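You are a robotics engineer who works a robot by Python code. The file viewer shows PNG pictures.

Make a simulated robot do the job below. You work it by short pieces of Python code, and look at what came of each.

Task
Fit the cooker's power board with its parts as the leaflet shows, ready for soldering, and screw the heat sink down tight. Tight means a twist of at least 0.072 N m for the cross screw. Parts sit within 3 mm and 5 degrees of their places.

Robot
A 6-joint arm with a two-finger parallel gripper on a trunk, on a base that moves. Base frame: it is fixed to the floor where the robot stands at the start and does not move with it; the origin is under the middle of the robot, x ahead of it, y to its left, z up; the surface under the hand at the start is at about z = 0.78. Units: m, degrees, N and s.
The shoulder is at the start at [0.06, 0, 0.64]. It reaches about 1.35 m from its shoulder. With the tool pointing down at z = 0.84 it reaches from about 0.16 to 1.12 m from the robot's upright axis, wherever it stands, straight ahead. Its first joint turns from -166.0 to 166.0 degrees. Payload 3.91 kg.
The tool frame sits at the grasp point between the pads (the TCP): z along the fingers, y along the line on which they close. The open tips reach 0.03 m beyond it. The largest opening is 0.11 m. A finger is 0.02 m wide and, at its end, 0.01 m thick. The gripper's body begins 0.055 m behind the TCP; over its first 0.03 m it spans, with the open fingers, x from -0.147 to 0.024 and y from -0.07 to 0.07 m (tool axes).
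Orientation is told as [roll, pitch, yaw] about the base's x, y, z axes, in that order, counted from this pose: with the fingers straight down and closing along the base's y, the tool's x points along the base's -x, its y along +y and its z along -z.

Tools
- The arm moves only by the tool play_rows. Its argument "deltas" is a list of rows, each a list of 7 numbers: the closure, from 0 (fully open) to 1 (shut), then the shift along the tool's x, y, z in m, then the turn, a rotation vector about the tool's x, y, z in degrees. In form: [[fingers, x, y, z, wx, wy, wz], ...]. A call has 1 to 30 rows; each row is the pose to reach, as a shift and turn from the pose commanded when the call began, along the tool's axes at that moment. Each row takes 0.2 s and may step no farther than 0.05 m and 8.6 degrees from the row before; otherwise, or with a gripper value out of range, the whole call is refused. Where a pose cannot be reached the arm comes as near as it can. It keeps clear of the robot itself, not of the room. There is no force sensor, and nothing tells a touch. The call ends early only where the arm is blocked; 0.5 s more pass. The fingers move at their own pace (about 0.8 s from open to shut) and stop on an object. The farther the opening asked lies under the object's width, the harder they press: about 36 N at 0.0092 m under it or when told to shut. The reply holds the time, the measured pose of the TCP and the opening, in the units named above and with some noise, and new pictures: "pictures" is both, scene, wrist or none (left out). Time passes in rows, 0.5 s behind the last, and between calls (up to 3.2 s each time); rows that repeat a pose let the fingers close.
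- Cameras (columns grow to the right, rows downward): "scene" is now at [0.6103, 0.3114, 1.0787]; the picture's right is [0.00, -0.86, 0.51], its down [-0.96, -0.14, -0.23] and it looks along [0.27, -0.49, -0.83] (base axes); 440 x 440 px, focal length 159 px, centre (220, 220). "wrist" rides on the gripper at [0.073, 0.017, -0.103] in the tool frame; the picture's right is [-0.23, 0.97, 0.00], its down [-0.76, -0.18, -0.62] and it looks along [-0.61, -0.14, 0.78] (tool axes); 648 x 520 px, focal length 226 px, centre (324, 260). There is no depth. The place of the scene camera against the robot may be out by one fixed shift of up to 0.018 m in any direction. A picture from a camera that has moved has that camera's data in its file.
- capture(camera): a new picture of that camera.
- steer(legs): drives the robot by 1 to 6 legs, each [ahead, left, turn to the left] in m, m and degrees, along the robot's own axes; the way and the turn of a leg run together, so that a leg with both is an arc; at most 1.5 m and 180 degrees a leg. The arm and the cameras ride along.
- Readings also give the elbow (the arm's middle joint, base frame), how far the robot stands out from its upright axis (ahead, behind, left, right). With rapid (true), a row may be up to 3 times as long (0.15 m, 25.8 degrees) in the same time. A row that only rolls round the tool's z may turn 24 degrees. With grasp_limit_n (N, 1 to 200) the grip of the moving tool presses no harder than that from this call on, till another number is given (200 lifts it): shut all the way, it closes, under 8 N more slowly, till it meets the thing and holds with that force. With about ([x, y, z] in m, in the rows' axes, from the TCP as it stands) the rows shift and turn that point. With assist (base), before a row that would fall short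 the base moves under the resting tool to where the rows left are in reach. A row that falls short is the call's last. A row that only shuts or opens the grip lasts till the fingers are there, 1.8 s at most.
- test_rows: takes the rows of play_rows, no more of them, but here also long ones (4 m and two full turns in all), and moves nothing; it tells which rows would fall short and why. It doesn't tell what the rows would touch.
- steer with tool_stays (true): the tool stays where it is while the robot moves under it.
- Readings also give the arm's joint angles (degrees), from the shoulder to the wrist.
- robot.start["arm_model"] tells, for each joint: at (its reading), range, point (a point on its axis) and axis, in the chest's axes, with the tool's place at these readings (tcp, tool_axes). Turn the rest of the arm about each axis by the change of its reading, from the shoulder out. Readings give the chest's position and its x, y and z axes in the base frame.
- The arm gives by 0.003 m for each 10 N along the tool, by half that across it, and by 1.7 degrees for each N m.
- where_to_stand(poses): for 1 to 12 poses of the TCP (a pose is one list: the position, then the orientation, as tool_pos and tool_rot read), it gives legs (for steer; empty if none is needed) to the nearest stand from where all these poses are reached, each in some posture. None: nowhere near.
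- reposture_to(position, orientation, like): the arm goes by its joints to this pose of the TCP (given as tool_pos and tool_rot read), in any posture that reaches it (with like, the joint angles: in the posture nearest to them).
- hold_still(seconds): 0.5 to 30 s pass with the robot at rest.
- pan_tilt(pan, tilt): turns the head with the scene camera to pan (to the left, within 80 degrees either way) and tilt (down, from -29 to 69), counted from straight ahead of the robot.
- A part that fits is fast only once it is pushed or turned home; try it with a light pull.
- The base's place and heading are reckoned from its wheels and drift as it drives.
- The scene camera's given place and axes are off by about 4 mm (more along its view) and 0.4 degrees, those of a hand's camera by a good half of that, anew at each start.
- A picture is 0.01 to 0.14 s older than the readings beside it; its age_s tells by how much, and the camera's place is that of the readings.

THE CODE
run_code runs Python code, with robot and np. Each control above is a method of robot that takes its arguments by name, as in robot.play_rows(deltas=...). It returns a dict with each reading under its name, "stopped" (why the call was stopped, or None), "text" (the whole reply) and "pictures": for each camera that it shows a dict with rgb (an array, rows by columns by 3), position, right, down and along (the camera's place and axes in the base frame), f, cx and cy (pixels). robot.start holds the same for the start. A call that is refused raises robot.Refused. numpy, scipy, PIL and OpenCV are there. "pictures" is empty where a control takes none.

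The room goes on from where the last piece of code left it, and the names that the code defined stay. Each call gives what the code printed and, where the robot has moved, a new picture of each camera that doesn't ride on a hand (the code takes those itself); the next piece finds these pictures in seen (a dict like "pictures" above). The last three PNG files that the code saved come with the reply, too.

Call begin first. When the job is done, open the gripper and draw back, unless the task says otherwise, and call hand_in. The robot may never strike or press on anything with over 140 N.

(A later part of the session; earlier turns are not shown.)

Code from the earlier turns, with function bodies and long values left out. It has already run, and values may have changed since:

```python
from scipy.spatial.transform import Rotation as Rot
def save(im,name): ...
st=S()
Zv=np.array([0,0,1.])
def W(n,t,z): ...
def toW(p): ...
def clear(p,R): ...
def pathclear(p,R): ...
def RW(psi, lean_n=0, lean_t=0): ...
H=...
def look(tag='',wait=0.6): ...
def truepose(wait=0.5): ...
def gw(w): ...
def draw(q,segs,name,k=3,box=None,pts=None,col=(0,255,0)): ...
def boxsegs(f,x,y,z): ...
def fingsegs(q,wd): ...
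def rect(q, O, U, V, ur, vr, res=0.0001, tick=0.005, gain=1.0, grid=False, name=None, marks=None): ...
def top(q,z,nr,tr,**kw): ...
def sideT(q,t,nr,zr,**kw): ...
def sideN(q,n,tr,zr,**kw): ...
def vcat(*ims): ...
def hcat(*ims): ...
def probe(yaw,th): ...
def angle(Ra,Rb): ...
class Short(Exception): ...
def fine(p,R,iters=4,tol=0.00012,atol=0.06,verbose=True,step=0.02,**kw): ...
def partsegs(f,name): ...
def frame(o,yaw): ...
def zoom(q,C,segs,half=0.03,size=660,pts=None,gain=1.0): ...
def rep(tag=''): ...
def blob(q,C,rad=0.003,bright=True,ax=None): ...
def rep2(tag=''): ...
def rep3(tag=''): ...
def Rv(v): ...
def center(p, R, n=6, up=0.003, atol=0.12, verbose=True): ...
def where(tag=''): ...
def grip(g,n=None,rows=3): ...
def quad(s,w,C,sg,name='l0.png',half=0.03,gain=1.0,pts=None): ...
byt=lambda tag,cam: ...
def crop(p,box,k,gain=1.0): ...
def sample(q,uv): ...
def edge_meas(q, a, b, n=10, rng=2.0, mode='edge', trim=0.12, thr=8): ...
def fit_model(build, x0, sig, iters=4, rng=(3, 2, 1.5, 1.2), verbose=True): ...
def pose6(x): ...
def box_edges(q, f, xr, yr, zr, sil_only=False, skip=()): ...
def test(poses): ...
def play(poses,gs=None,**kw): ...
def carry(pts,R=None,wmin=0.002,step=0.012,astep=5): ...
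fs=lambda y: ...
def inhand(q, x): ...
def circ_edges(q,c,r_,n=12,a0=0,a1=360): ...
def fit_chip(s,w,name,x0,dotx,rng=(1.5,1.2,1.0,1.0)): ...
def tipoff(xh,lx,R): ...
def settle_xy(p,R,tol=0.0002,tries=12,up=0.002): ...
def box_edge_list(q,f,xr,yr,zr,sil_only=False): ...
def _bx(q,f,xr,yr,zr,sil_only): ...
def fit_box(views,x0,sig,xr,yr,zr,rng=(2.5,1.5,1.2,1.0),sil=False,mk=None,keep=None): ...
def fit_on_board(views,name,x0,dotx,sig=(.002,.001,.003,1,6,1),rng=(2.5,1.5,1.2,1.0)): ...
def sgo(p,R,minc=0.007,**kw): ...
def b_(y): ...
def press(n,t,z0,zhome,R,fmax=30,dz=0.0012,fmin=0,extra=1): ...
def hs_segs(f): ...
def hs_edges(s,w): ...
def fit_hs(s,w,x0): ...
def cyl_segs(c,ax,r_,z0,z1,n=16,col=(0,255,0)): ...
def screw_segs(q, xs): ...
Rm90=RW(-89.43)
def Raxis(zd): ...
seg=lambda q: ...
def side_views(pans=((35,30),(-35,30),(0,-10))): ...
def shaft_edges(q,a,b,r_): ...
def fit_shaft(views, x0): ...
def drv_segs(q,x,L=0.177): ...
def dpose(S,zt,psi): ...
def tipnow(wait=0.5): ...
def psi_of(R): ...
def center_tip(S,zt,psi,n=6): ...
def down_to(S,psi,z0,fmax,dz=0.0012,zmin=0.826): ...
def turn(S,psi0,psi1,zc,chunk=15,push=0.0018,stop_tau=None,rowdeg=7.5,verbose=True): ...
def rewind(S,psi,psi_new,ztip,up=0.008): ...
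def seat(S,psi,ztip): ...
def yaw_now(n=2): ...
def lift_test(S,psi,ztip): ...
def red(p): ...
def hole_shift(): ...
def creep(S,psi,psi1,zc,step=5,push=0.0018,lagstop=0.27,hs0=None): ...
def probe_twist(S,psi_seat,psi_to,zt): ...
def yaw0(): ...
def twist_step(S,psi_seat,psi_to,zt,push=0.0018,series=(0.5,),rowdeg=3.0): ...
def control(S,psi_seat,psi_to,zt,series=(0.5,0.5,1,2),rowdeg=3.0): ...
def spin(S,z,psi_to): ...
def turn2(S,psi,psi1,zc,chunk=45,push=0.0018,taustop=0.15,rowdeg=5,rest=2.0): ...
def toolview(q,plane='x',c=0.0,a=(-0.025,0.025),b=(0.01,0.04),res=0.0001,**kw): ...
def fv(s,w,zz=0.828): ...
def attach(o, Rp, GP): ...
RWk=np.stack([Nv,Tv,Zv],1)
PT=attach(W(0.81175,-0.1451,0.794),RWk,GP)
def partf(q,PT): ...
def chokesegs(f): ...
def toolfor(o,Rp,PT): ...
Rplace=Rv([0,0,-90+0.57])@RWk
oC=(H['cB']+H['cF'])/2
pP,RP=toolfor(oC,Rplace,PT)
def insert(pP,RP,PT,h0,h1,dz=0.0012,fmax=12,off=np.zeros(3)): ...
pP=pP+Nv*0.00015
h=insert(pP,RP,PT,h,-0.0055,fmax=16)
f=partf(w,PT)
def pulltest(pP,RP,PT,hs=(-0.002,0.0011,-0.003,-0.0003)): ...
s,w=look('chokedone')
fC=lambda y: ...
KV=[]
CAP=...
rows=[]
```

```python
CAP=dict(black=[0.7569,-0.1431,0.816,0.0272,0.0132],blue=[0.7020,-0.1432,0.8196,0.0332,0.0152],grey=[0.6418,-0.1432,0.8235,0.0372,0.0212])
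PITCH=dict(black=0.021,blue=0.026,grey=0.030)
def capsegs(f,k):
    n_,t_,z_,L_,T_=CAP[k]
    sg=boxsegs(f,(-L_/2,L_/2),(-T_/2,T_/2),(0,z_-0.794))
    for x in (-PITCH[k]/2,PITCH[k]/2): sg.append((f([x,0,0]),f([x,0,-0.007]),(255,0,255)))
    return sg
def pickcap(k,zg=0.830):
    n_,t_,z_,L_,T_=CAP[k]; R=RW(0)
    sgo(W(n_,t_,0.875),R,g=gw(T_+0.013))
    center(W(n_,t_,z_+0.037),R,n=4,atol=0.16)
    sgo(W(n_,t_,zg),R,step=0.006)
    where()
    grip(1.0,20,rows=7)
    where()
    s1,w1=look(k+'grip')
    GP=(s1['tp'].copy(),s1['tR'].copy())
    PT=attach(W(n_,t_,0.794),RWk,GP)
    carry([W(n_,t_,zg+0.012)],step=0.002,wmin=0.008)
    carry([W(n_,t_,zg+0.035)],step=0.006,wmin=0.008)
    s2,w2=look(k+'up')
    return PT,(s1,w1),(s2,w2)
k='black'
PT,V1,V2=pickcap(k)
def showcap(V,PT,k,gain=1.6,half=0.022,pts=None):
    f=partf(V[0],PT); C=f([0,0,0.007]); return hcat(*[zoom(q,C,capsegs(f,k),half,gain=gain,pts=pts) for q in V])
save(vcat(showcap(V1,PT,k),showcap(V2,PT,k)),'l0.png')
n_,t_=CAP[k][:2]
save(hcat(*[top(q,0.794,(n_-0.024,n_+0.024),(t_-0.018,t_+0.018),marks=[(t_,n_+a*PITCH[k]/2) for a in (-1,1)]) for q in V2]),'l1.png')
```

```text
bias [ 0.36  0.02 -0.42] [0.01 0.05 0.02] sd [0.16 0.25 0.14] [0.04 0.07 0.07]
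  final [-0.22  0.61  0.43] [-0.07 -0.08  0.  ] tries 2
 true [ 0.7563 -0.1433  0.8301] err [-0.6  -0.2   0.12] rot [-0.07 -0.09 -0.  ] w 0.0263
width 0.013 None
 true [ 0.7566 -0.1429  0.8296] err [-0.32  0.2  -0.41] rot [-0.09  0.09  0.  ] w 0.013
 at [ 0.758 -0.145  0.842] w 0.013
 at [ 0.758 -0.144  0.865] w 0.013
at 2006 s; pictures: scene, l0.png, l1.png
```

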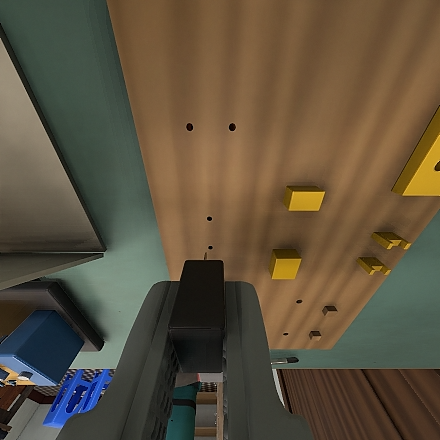

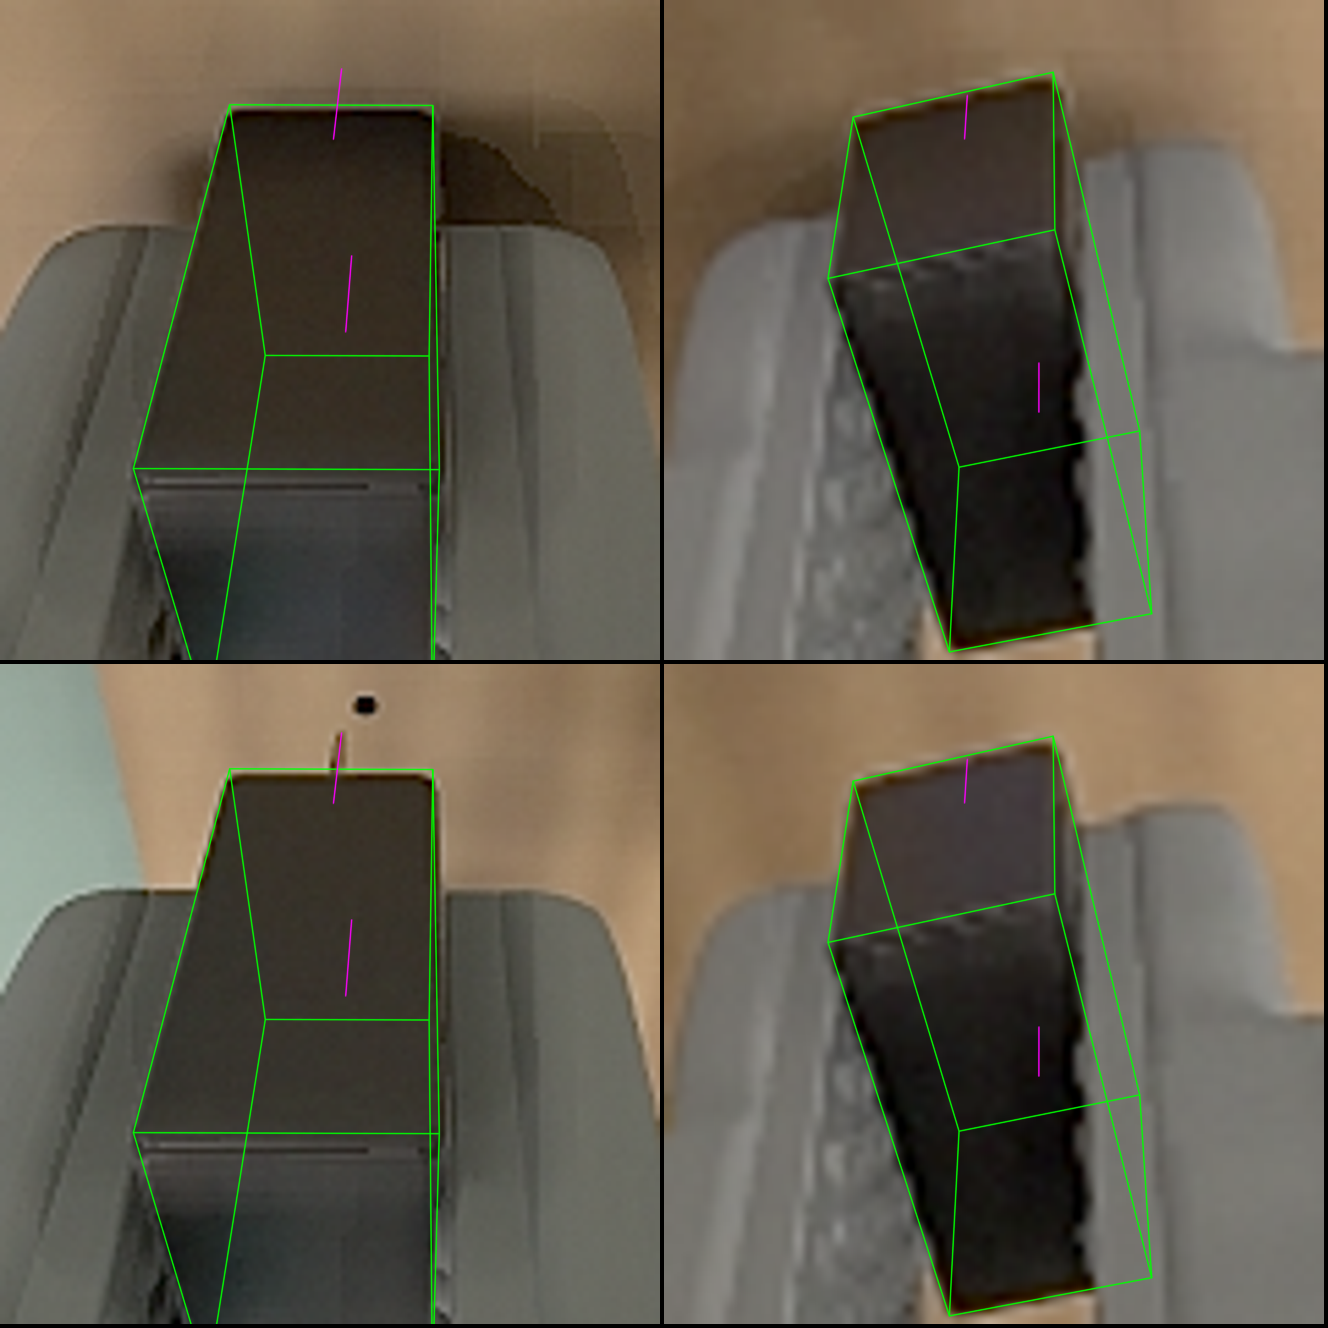

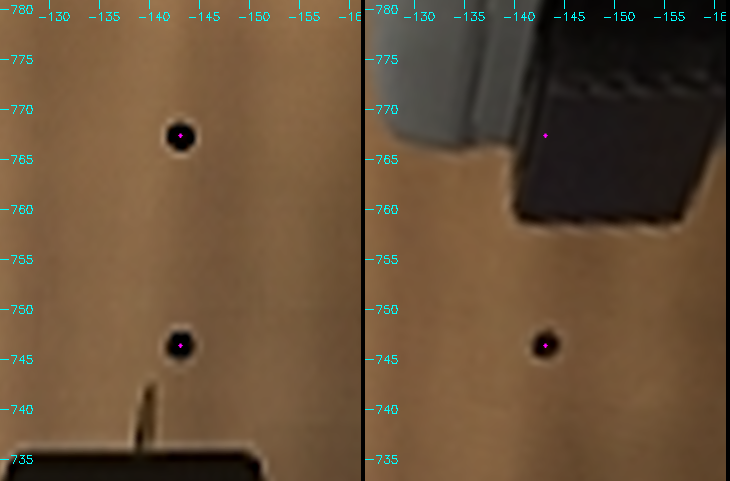

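```python
def centred(PT,zmid):
    o=PT[0].copy(); o[1]-=(PT[0]+PT[1]@np.array([0,0,zmid]))[1]; return (o,PT[1])
print(PT[0]); PT=centred(PT,0.013); print(PT[0])
HP=dict(black=('kL','kR'),blue=('bL','bR'),grey=('gL','gR'))
def tohover(k,PT,zc=0.903):
    a,b=H[HP[k][0]],H[HP[k][1]]; o=(a+b)/2; o[2]=0.82
    pP,RP=toolfor(o,Rplace,PT); n_,t_=toW(pP)[:2]; print(toW(pP),angle(RP,Rm90),clear(pP,RP))
    c=toW(st.p)
    carry([W(c[0],c[1],0.885),W(0.60,-0.145,0.885),(W(0.585,-0.10,0.89),RP),W(0.585,t_,0.89),W(0.585,t_,zc),W(n_,t_,zc)],wmin=0.008,step=0.012,astep=4)
    center(pP+Zv*0.013,RP,n=6,atol=0.15)
    V=look(k+'hover'); f=partf(V[0],PT)
    print('legs',toW(f([-PITCH[k]/2,0,-0.007])),toW(f([PITCH[k]/2,0,-0.007])),'holes',toW(a),toW(b))
    save(vcat(showcap(V,PT,k,gain=1.3,half=0.026,pts=[a,b]),hcat(*[zoom(q,f([0,0,0.007]),[],0.026,gain=1.3) for q in V])),'l0.png')
    return pP,RP,[a,b]
pP,RP,hp=tohover(k,PT)
```

```text
[-0.0004 -0.0001  0.0356]
[-0.0004  0.      0.0356]
[0.666  0.2119 0.8556] 0.13690334096673187 (np.float64(0.028028476747356857), np.float64(0.8255014984931622))
 at [ 0.758 -0.144  0.883] w 0.013
 at [ 0.601 -0.145  0.884] w 0.013
 at [ 0.585 -0.1    0.89 ] w 0.013
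 at [0.586 0.212 0.889] w 0.013
 at [0.584 0.212 0.902] w 0.013
 at [0.666 0.212 0.902] w 0.013
  bias [-0.03 -0.13  0.53] [-0.01  0.    0.1 ] sd [0.29 0.29 0.26] [0.15 0.11 0.05]
  final [-0.18 -0.67  0.11] [ 0.12 -0.08 -0.03] tries 7
legs [0.6657 0.2215 0.8261] [0.6659 0.2005 0.8261] holes [0.6658 0.2221 0.8199] [0.6661 0.2011 0.8199]
at 2046 s; pictures: scene, l0.png
```

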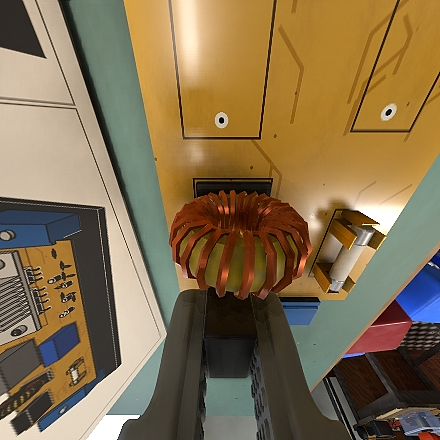

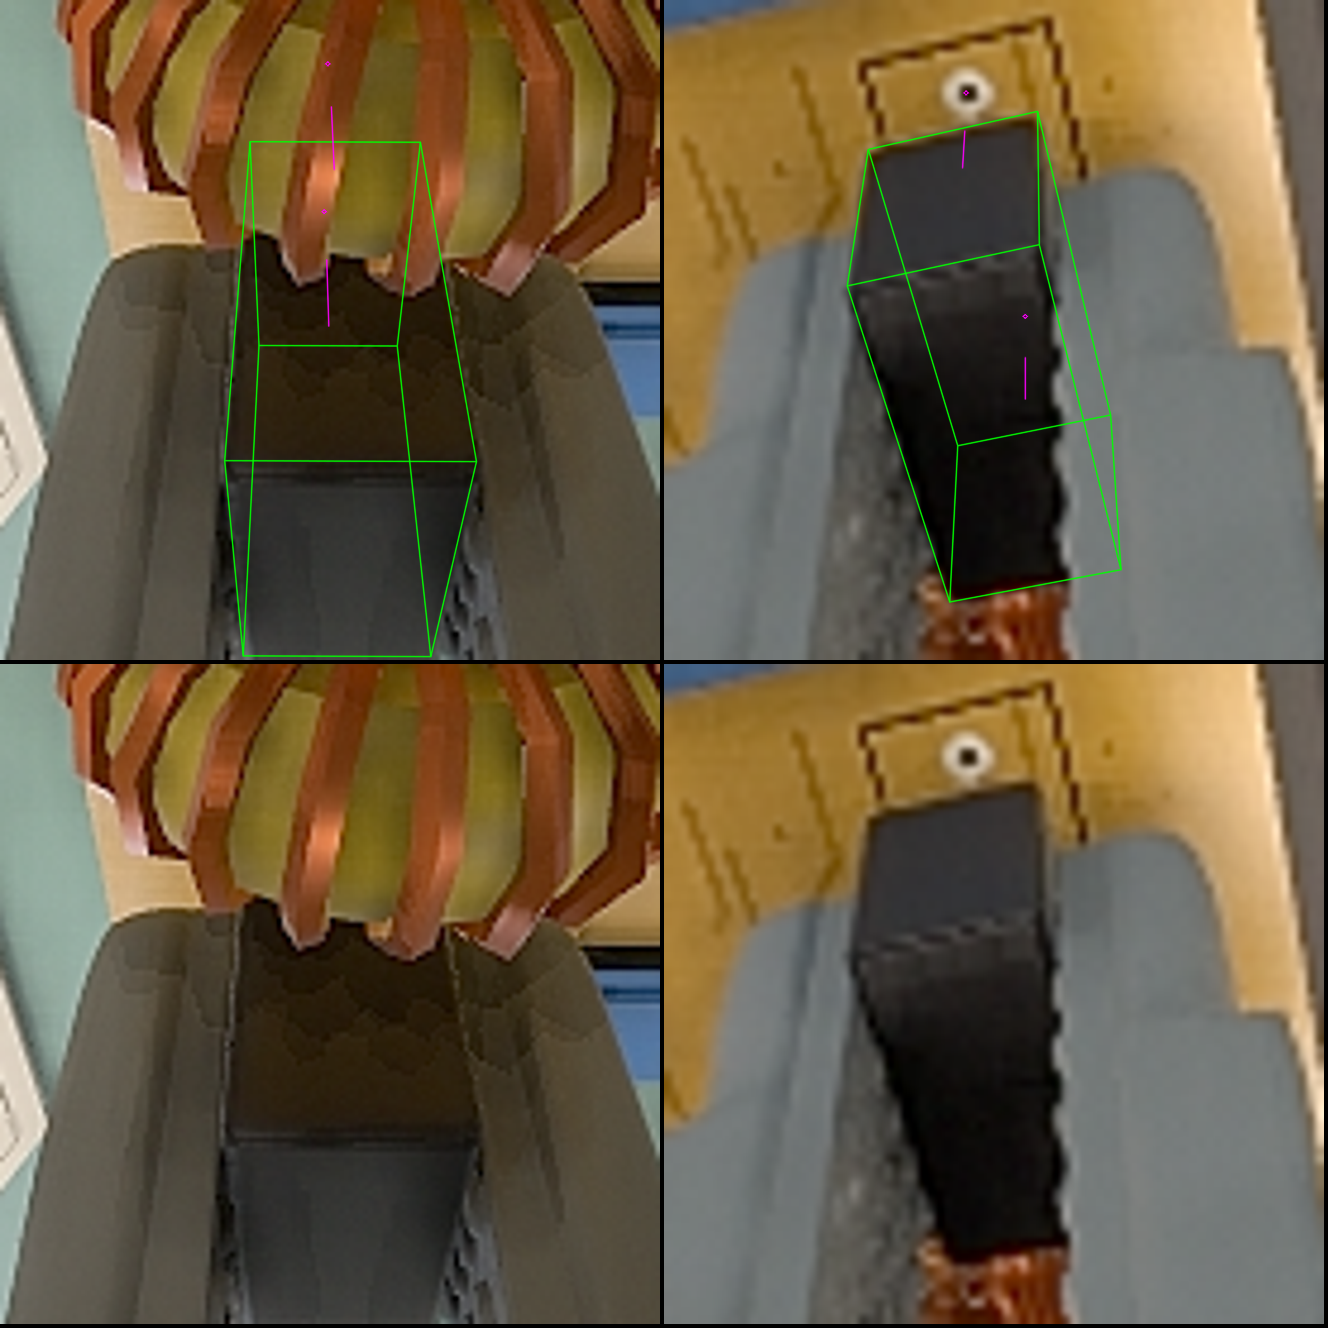

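```python
def settle_part(pP,RP,PT,h,tol=0.00022,tries=14):
    o0=pP+RP@PT[0]
    for i in range(tries):
        p=pP+Zv*h
        play([(p+Zv*0.002,RP)]*2+[(p,RP)]*2); tp,tR=truepose(0.5); e=toW(tp+tR@PT[0]-o0)
        print('  ',(e*1000).round(2),end='')
        if np.hypot(e[0],e[1])<tol: break
    print()
settle_part(pP,RP,PT,0.0085)
h=insert(pP,RP,PT,0.0085,0.0025,fmax=6)
V=look(k+'in'); save(showcap(V,PT,k,gain=1.3,half=0.026,pts=hp),'l0.png')
```

```text
[-0.04 -0.63  8.8 ]   [ 0.09 -0.57  8.8 ]   [-0.44  0.04  8.4 ]   [-0.22  0.06  8.3 ]   [-0.04 -0.    8.3 ]
h 7.3 base [0.6662 0.2111 0.8279] F 2 rot [ 0.12 -0.12 -0.01] w 0.013
h 6.1 base [0.6661 0.2116 0.8267] F 2 rot [ 0.11 -0.07 -0.01] w 0.013
h 4.9 base [0.6662 0.2113 0.8259] F 3 rot [ 0.18 -0.06 -0.  ] w 0.013
h 3.7 base [0.6662 0.2114 0.8252] F 5 rot [ 0.2  -0.07  0.  ] w 0.013
h 2.5 base [0.6661 0.2115 0.8244] F 6 rot [ 0.06 -0.31 -0.  ] w 0.013
at 2060 s; pictures: scene, l0.png
```

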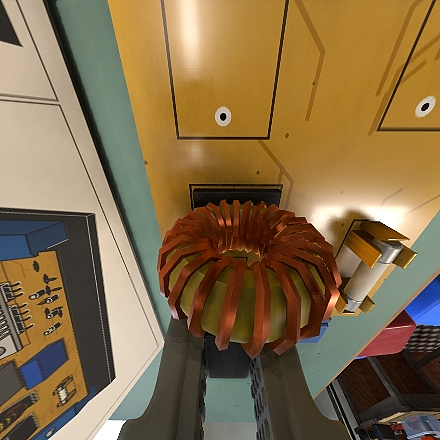

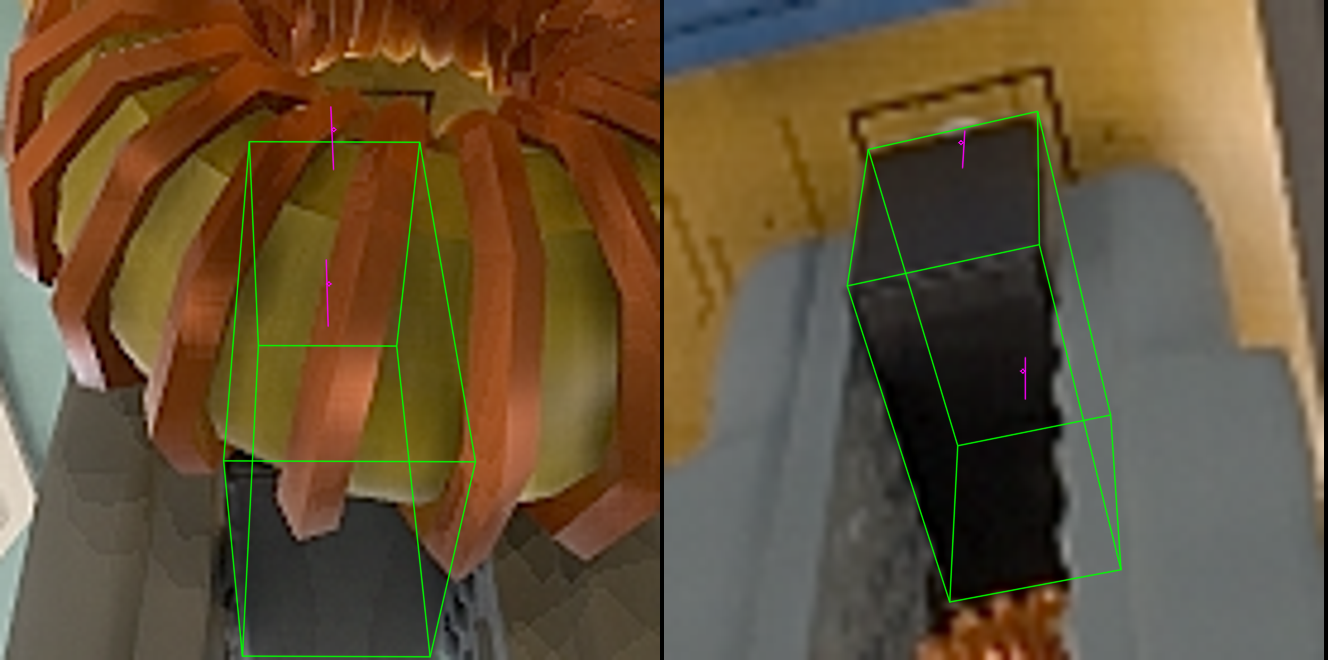

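```python
h=insert(pP,RP,PT,h,-0.0048,fmax=15)
V=look(k+'in'); save(showcap(V,PT,k,gain=1.3,half=0.026,pts=hp),'l0.png')
```

```text
h 1.3 base [0.6661 0.2114 0.8238] F 8 rot [ 0.21 -0.12  0.  ] w 0.013
h 0.1 base [0.6662 0.2112 0.8223] F 7 rot [ 0.24 -0.05 -0.  ] w 0.013
h -1.1 base [0.6662 0.2111 0.8208] F 6 rot [ 0.26 -0.06 -0.  ] w 0.013
h -2.3 base [0.6662 0.2112 0.82  ] F 8 rot [ 0.24 -0.08 -0.  ] w 0.013
h -3.5 base [0.6661 0.2112 0.82  ] F 12 rot [ 0.02 -0.29 -0.01] w 0.013
h -4.7 base [0.6662 0.2112 0.82  ] F 16 rot [-0.05 -0.15 -0.  ] w 0.013
at 2066 s; pictures: scene, l0.png
```

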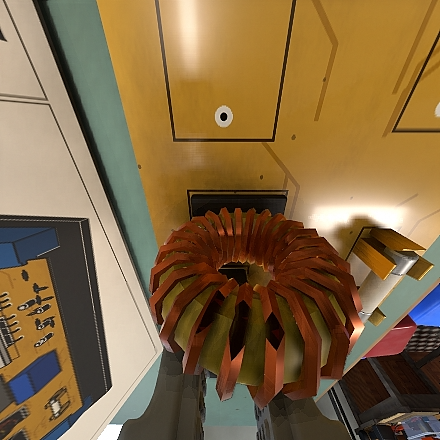

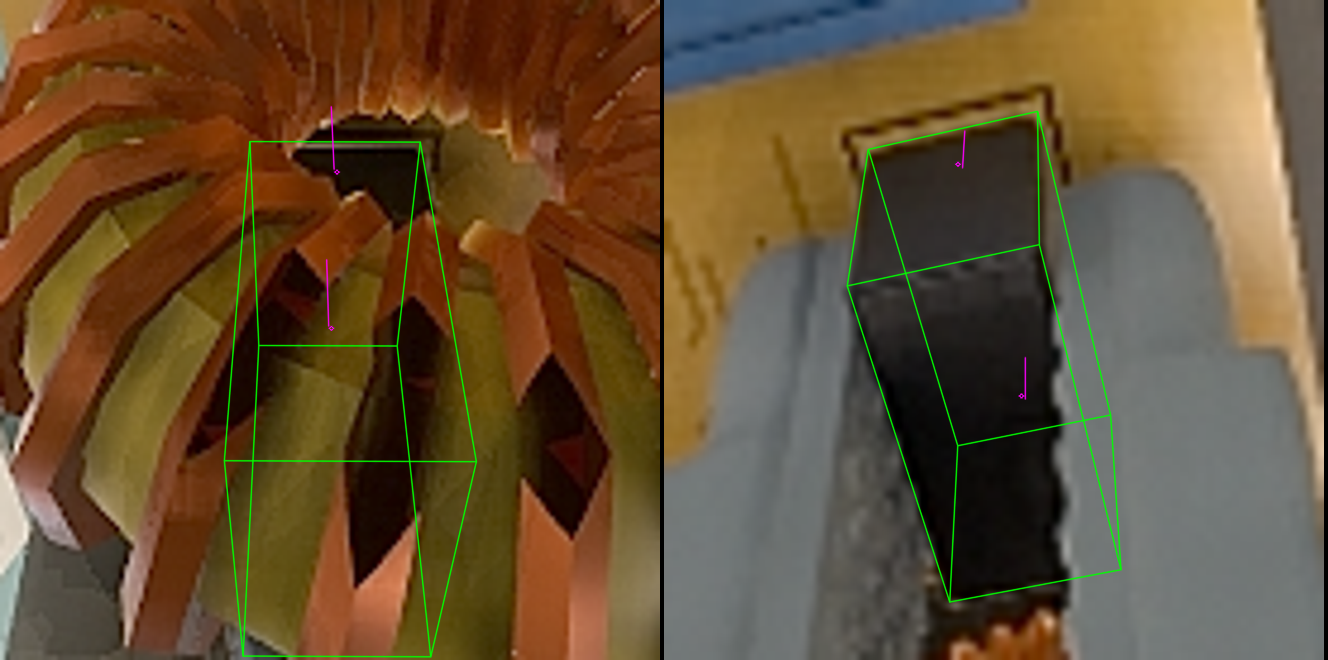

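```python
def finish(k,pP,RP,PT):
    pulltest(pP,RP,PT)
    T_=CAP[k][4]
    play([(st.p,st.R)]*4,[gw(T_+0.005),gw(T_+0.009),gw(T_+0.009),gw(T_+0.009)])
    sgo(pP+Zv*0.052,RP,step=0.008)
    V=look(k+'done'); o=pP+RP@PT[0]; fC=lambda y:o+Rplace@np.asarray(y,float)
    save(hcat(*[zoom(q,fC([0,0,0.01]),capsegs(fC,k),0.035,gain=1.3) for q in V]),'l2.png')
    t_=toW(pP)[1]
    sgo(W(0.585,t_,0.91),RP); sgo(W(0.585,-0.05,0.91),RP,step=0.03); sgo(W(0.60,-0.145,0.90),RW(0))
finish(k,pP,RP,PT)
k='blue'
PT,V1,V2=pickcap(k)
save(vcat(showcap(V1,PT,k,half=0.026),showcap(V2,PT,k,half=0.026)),'l0.png')
n_,t_=CAP[k][:2]
save(hcat(*[top(q,0.794,(n_-0.024,n_+0.024),(t_-0.018,t_+0.018),marks=[(t_,n_+a*PITCH[k]/2) for a in (-1,1)]) for q in V2]),'l1.png')
```

```text
h -2.0 base [0.6661 0.2112 0.82  ] F 7
h 1.1 base [0.6661 0.2112 0.8201] F -3
h -3.0 base [0.6662 0.2112 0.82  ] F 10
h -0.3 base [0.6661 0.2113 0.82  ] F 1
  bias [-1.01 -0.41  0.09] [ 0.16 -0.07 -0.11] sd [0.29 0.28 0.32] [0.05 0.13 0.01]
  final [ 0.13 -0.56 -0.56] [0.13 0.04 0.04] tries 2
 true [ 0.7018 -0.1437  0.8296] err [-0.16 -0.46 -0.35] rot [0.14 0.05 0.03] w 0.0279
width 0.015 None
 true [ 0.7017 -0.1435  0.8297] err [-0.29 -0.34 -0.29] rot [0.13 0.23 0.04] w 0.015
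 at [ 0.702 -0.143  0.841] w 0.015
 at [ 0.702 -0.143  0.865] w 0.015
at 2103 s; pictures: scene, l2.png, l0.png, l1.png
```

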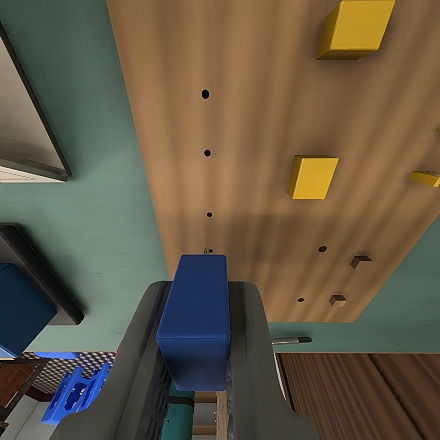

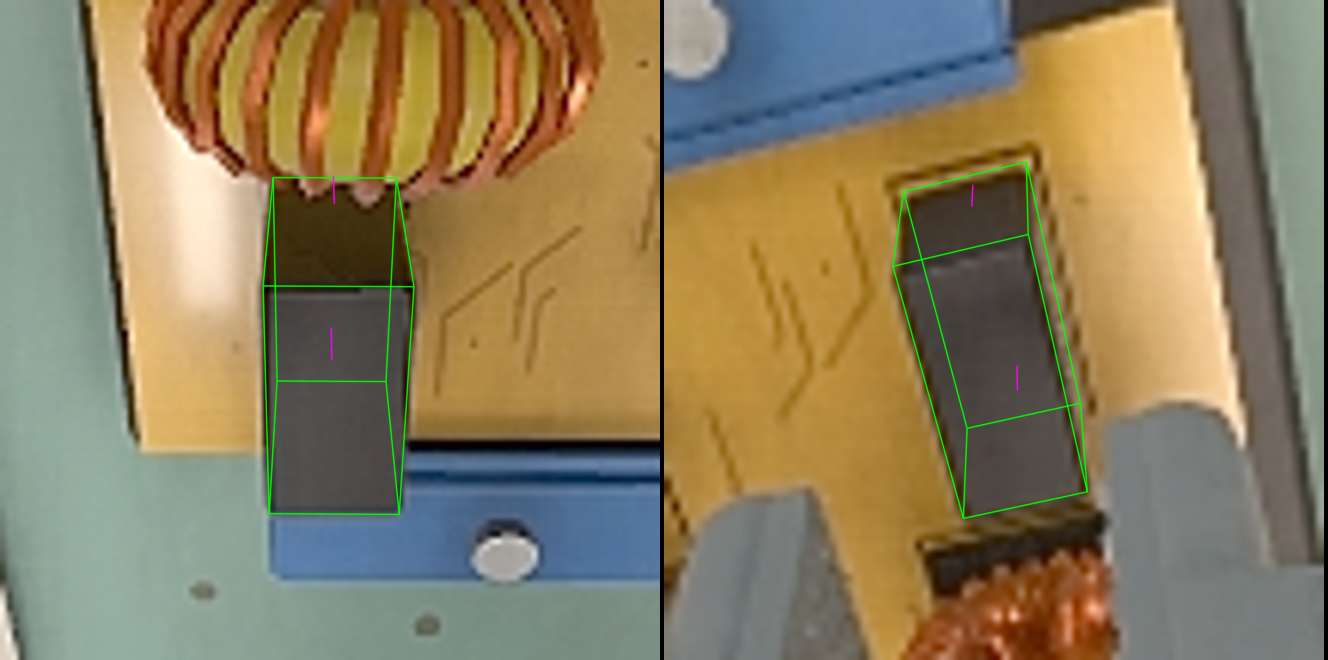

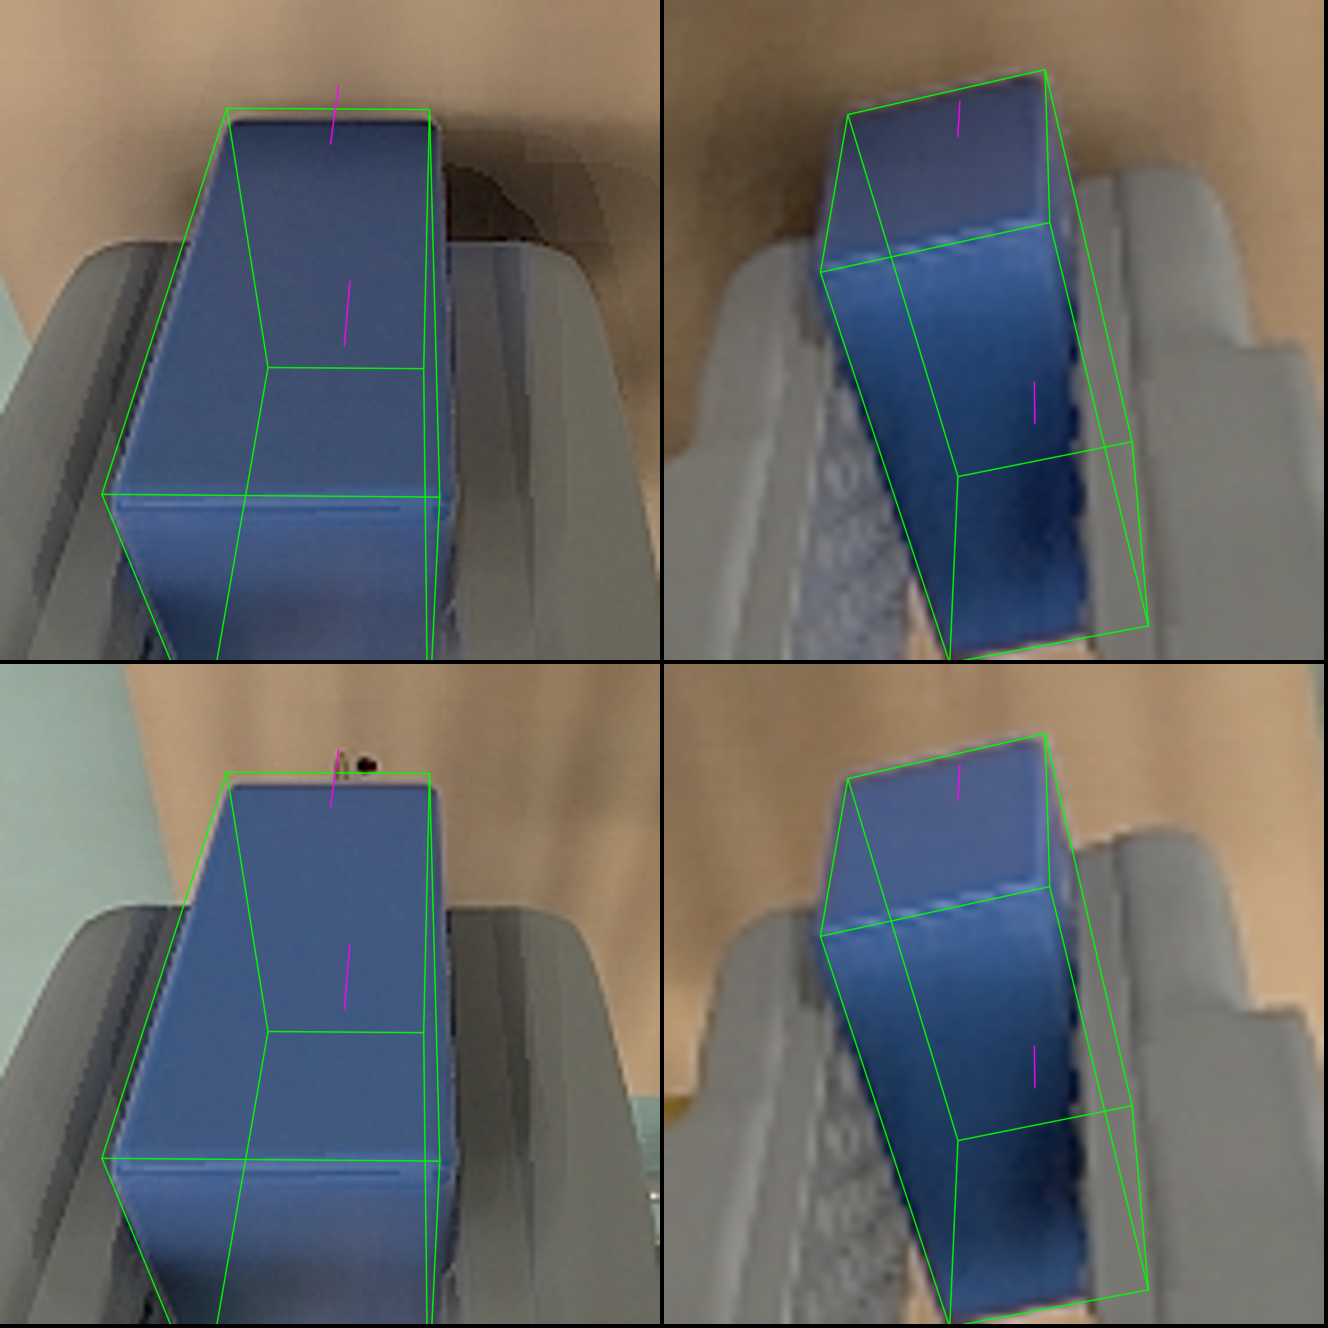

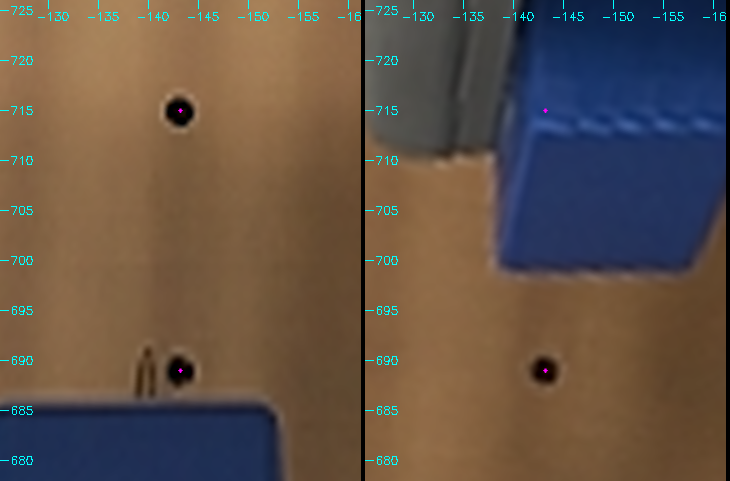

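```python
def squared(PT,zmid):
    mid=PT[0]+PT[1]@np.array([0,0,zmid]); mid[1]=0
    y=np.array([0,np.sign(PT[1][1,1]),0]); z=PT[1][:,2].copy(); z[1]=0; z/=np.linalg.norm(z); R=np.stack([np.cross(y,z),y,z],1)
    return (mid-R@np.array([0,0,zmid]),R)
PT=squared(PT,0.014); print(PT)
def refine(V,PT,k):
    n_,t_,z_,L_,T_=CAP[k]; f0=partf(V[0],PT)
    def mk(x):
        R=Rot.from_euler('zyx',x[3:6],degrees=True).as_matrix(); return lambda y:f0(x[:3]+R@np.asarray(y,float))
    return mk
save(showcap(V2,PT,k,half=0.024),'l0.png')
f=partf(V2[0],PT); a=zoom(V2[0],f([0.013,0,-0.003]),capsegs(f,k),0.009); b=zoom(V2[0],f([0.013,0,-0.003]),[],0.009); save(hcat(a,b),'l1.png')
```

```text
(array([-0.0004,  0.    ,  0.0357]), array([[-1.   ,  0.   ,  0.004],
       [ 0.   ,  1.   ,  0.   ],
       [-0.004,  0.   , -1.   ]]))
at 2103 s; pictures: l0.png, l1.png
```

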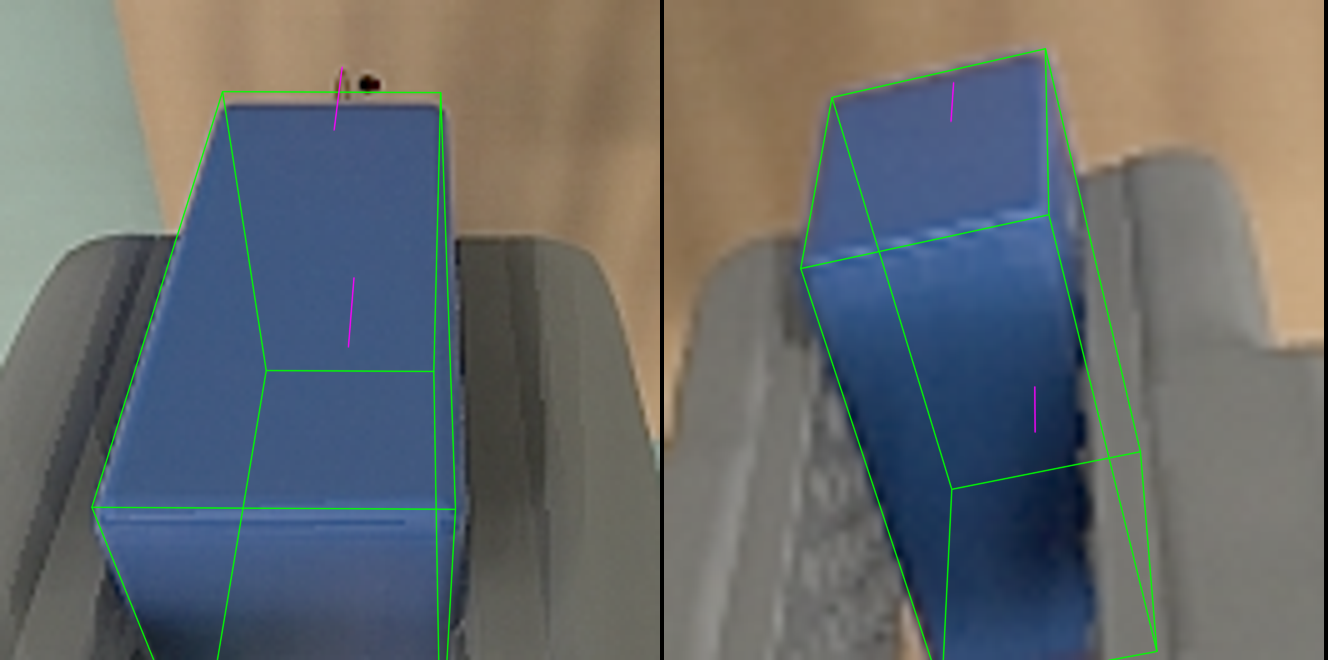

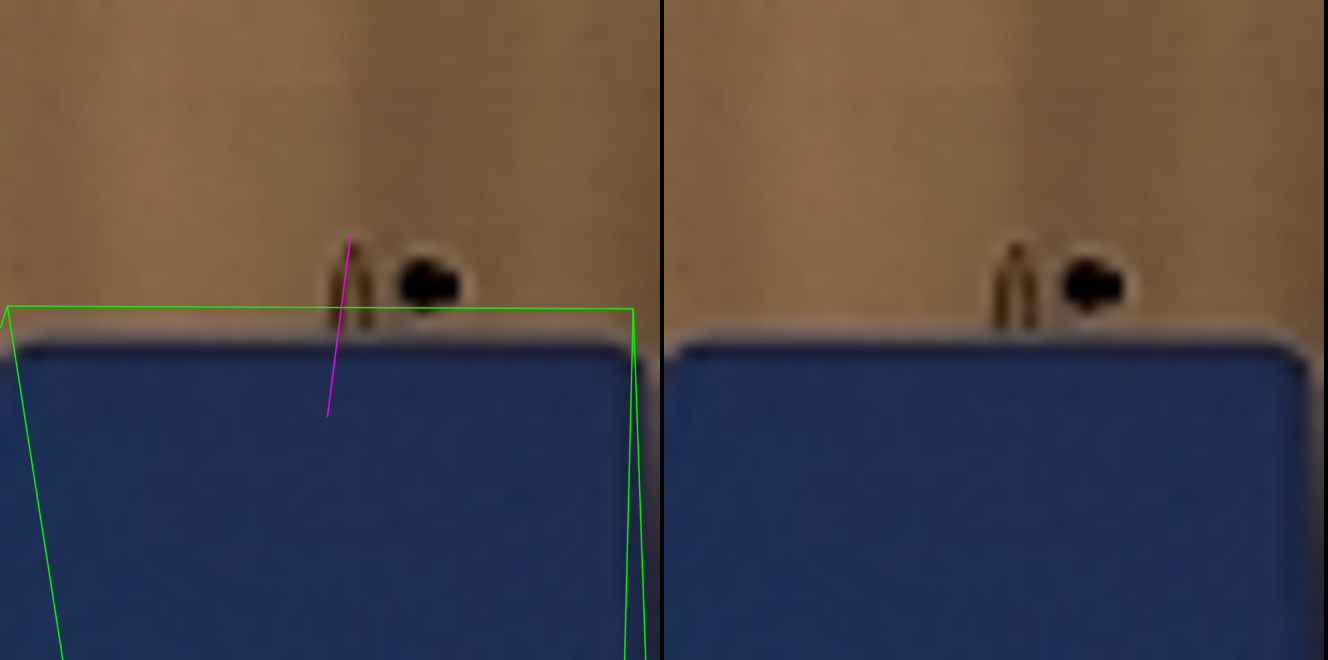

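```python
pP,RP,hp=tohover(k,PT,zc=0.89)
```

```text
[0.6208 0.1354 0.8557] 0.22701269381172504 (np.float64(0.06722399591248025), np.float64(0.8256696520414738))
 at [ 0.702 -0.144  0.884] w 0.015
 at [ 0.599 -0.144  0.885] w 0.015
 at [ 0.584 -0.102  0.889] w 0.015
 at [0.585 0.135 0.889] w 0.015
 at [0.585 0.135 0.889] w 0.015
 at [0.623 0.134 0.889] w 0.015
  bias [ 0.17 -0.01 -0.78] [-0.05  0.04 -0.03] sd [0.33 0.19 0.14] [0.11 0.17 0.06]
  final [ 0.06 -0.29 -0.27] [ 0.04 -0.06  0.16] tries 10
legs [0.6206 0.1479 0.8257] [0.6209 0.1219 0.8257] holes [0.6206 0.1481 0.8199] [0.6209 0.1221 0.8199]
at 2143 s; pictures: scene, l0.png
```

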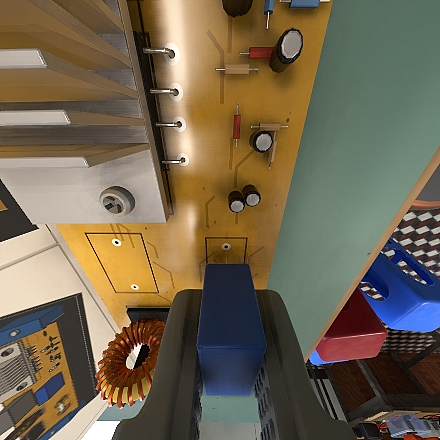

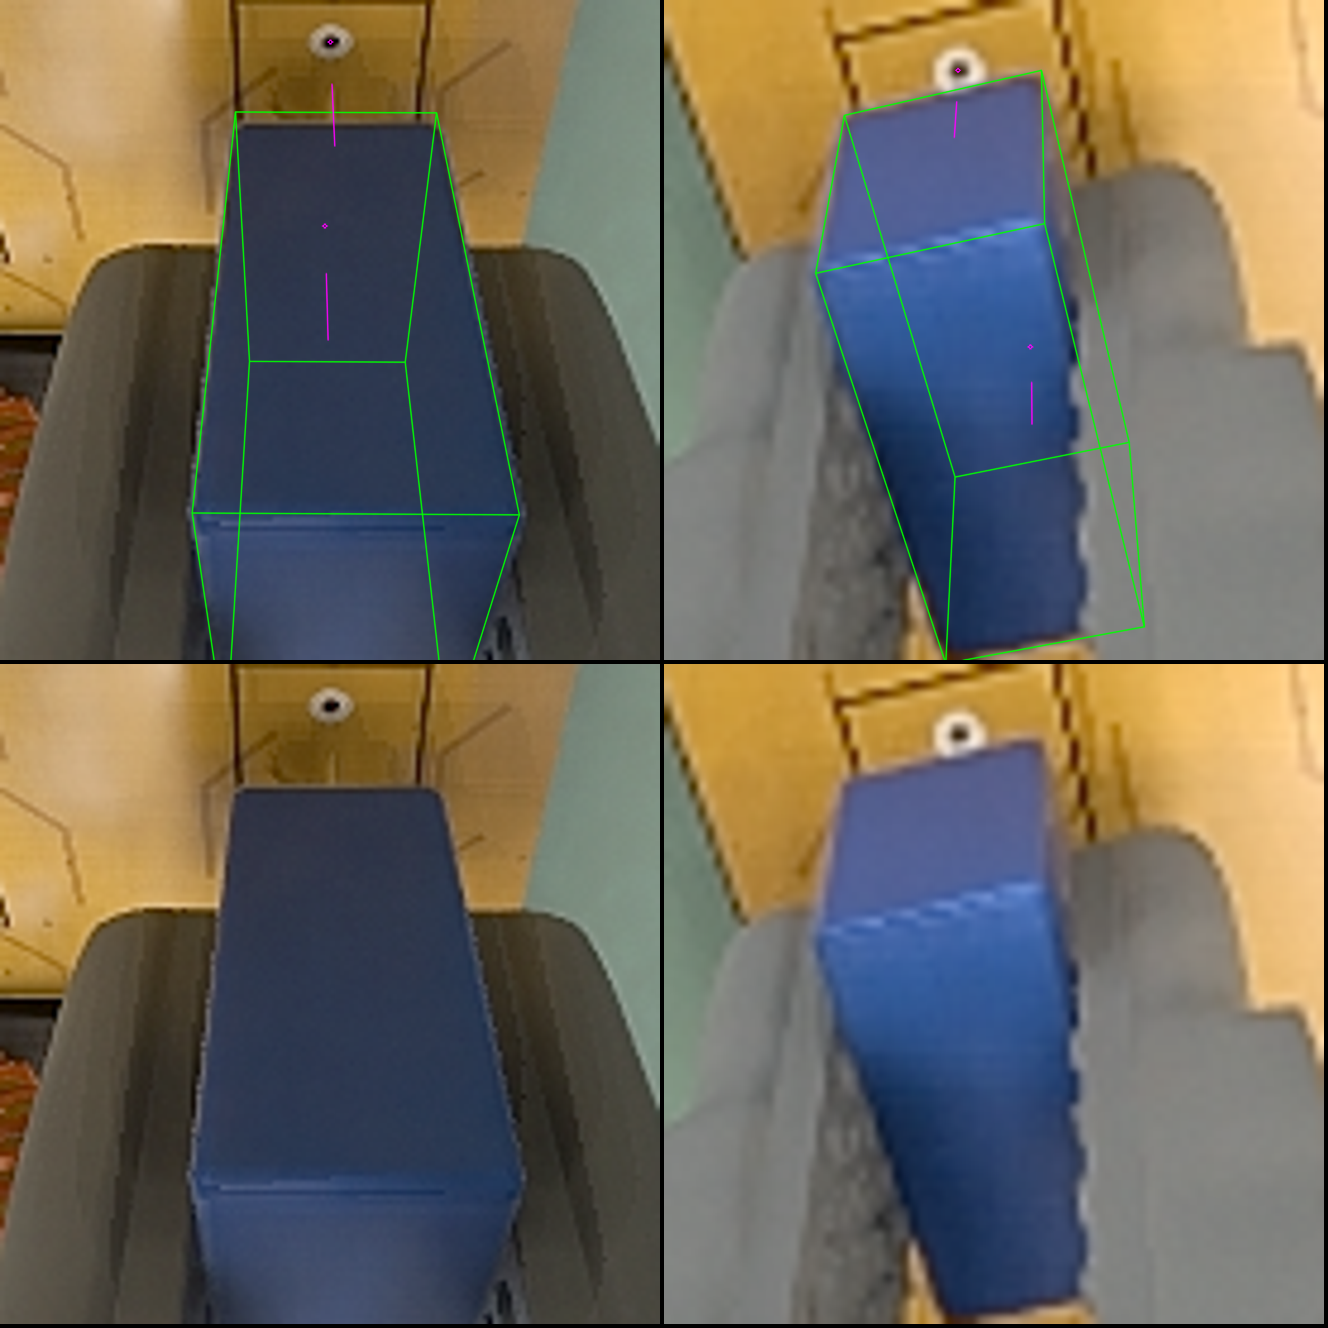

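```python
settle_part(pP,RP,PT,0.0085)
h=insert(pP,RP,PT,0.0085,0.0037,fmax=6)
V=look(k+'in'); im=showcap(V,PT,k,gain=1.3,half=0.026,pts=hp)
zb=(V[0]['tp']+V[0]['tR']@PT[0])[2]; print('base z',zb)
if zb<0.8257:
    h=insert(pP,RP,PT,h,-0.0048,fmax=15)
    V=look(k+'in'); im=vcat(im,showcap(V,PT,k,gain=1.3,half=0.026,pts=hp))
save(im,'l0.png')
```

```text
[ 0.19 -0.3   8.63]   [ 0.32 -0.23  8.73]   [ 0.42 -0.27  7.93]   [-0.09  0.12  8.13]
h 7.3 base [0.6209 0.1353 0.8275] F 1 rot [ 0.02 -0.08  0.13] w 0.015
h 6.1 base [0.621  0.1348 0.8263] F 1 rot [ 0.05 -0.04  0.12] w 0.015
h 4.9 base [0.621  0.1351 0.8256] F 2 rot [-0.02 -0.03  0.11] w 0.015
h 3.7 base [0.6209 0.135  0.825 ] F 4 rot [-0.04 -0.28  0.1 ] w 0.015
base z 0.8249511081699284
h 2.5 base [0.6209 0.1349 0.8241] F 5 rot [ 0.12 -0.09  0.11] w 0.015
h 1.3 base [0.621  0.1351 0.8234] F 7 rot [-0.05 -0.03  0.11] w 0.015
h 0.1 base [0.6209 0.1352 0.8218] F 6 rot [-0.07 -0.02  0.11] w 0.015
h -1.1 base [0.621  0.135  0.8202] F 4 rot [ 0.11 -0.01  0.11] w 0.015
h -2.3 base [0.621  0.1351 0.8197] F 7 rot [-0.05 -0.    0.11] w 0.015
h -3.5 base [0.621  0.1351 0.8196] F 10 rot [-0.07 -0.03  0.11] w 0.015
h -4.7 base [0.621  0.1351 0.8196] F 14 rot [-0.07 -0.04  0.11] w 0.015
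h -4.8 base [0.621  0.1351 0.8196] F 15 rot [-0.07 -0.04  0.12] w 0.015
at 2162 s; pictures: scene, l0.png
```

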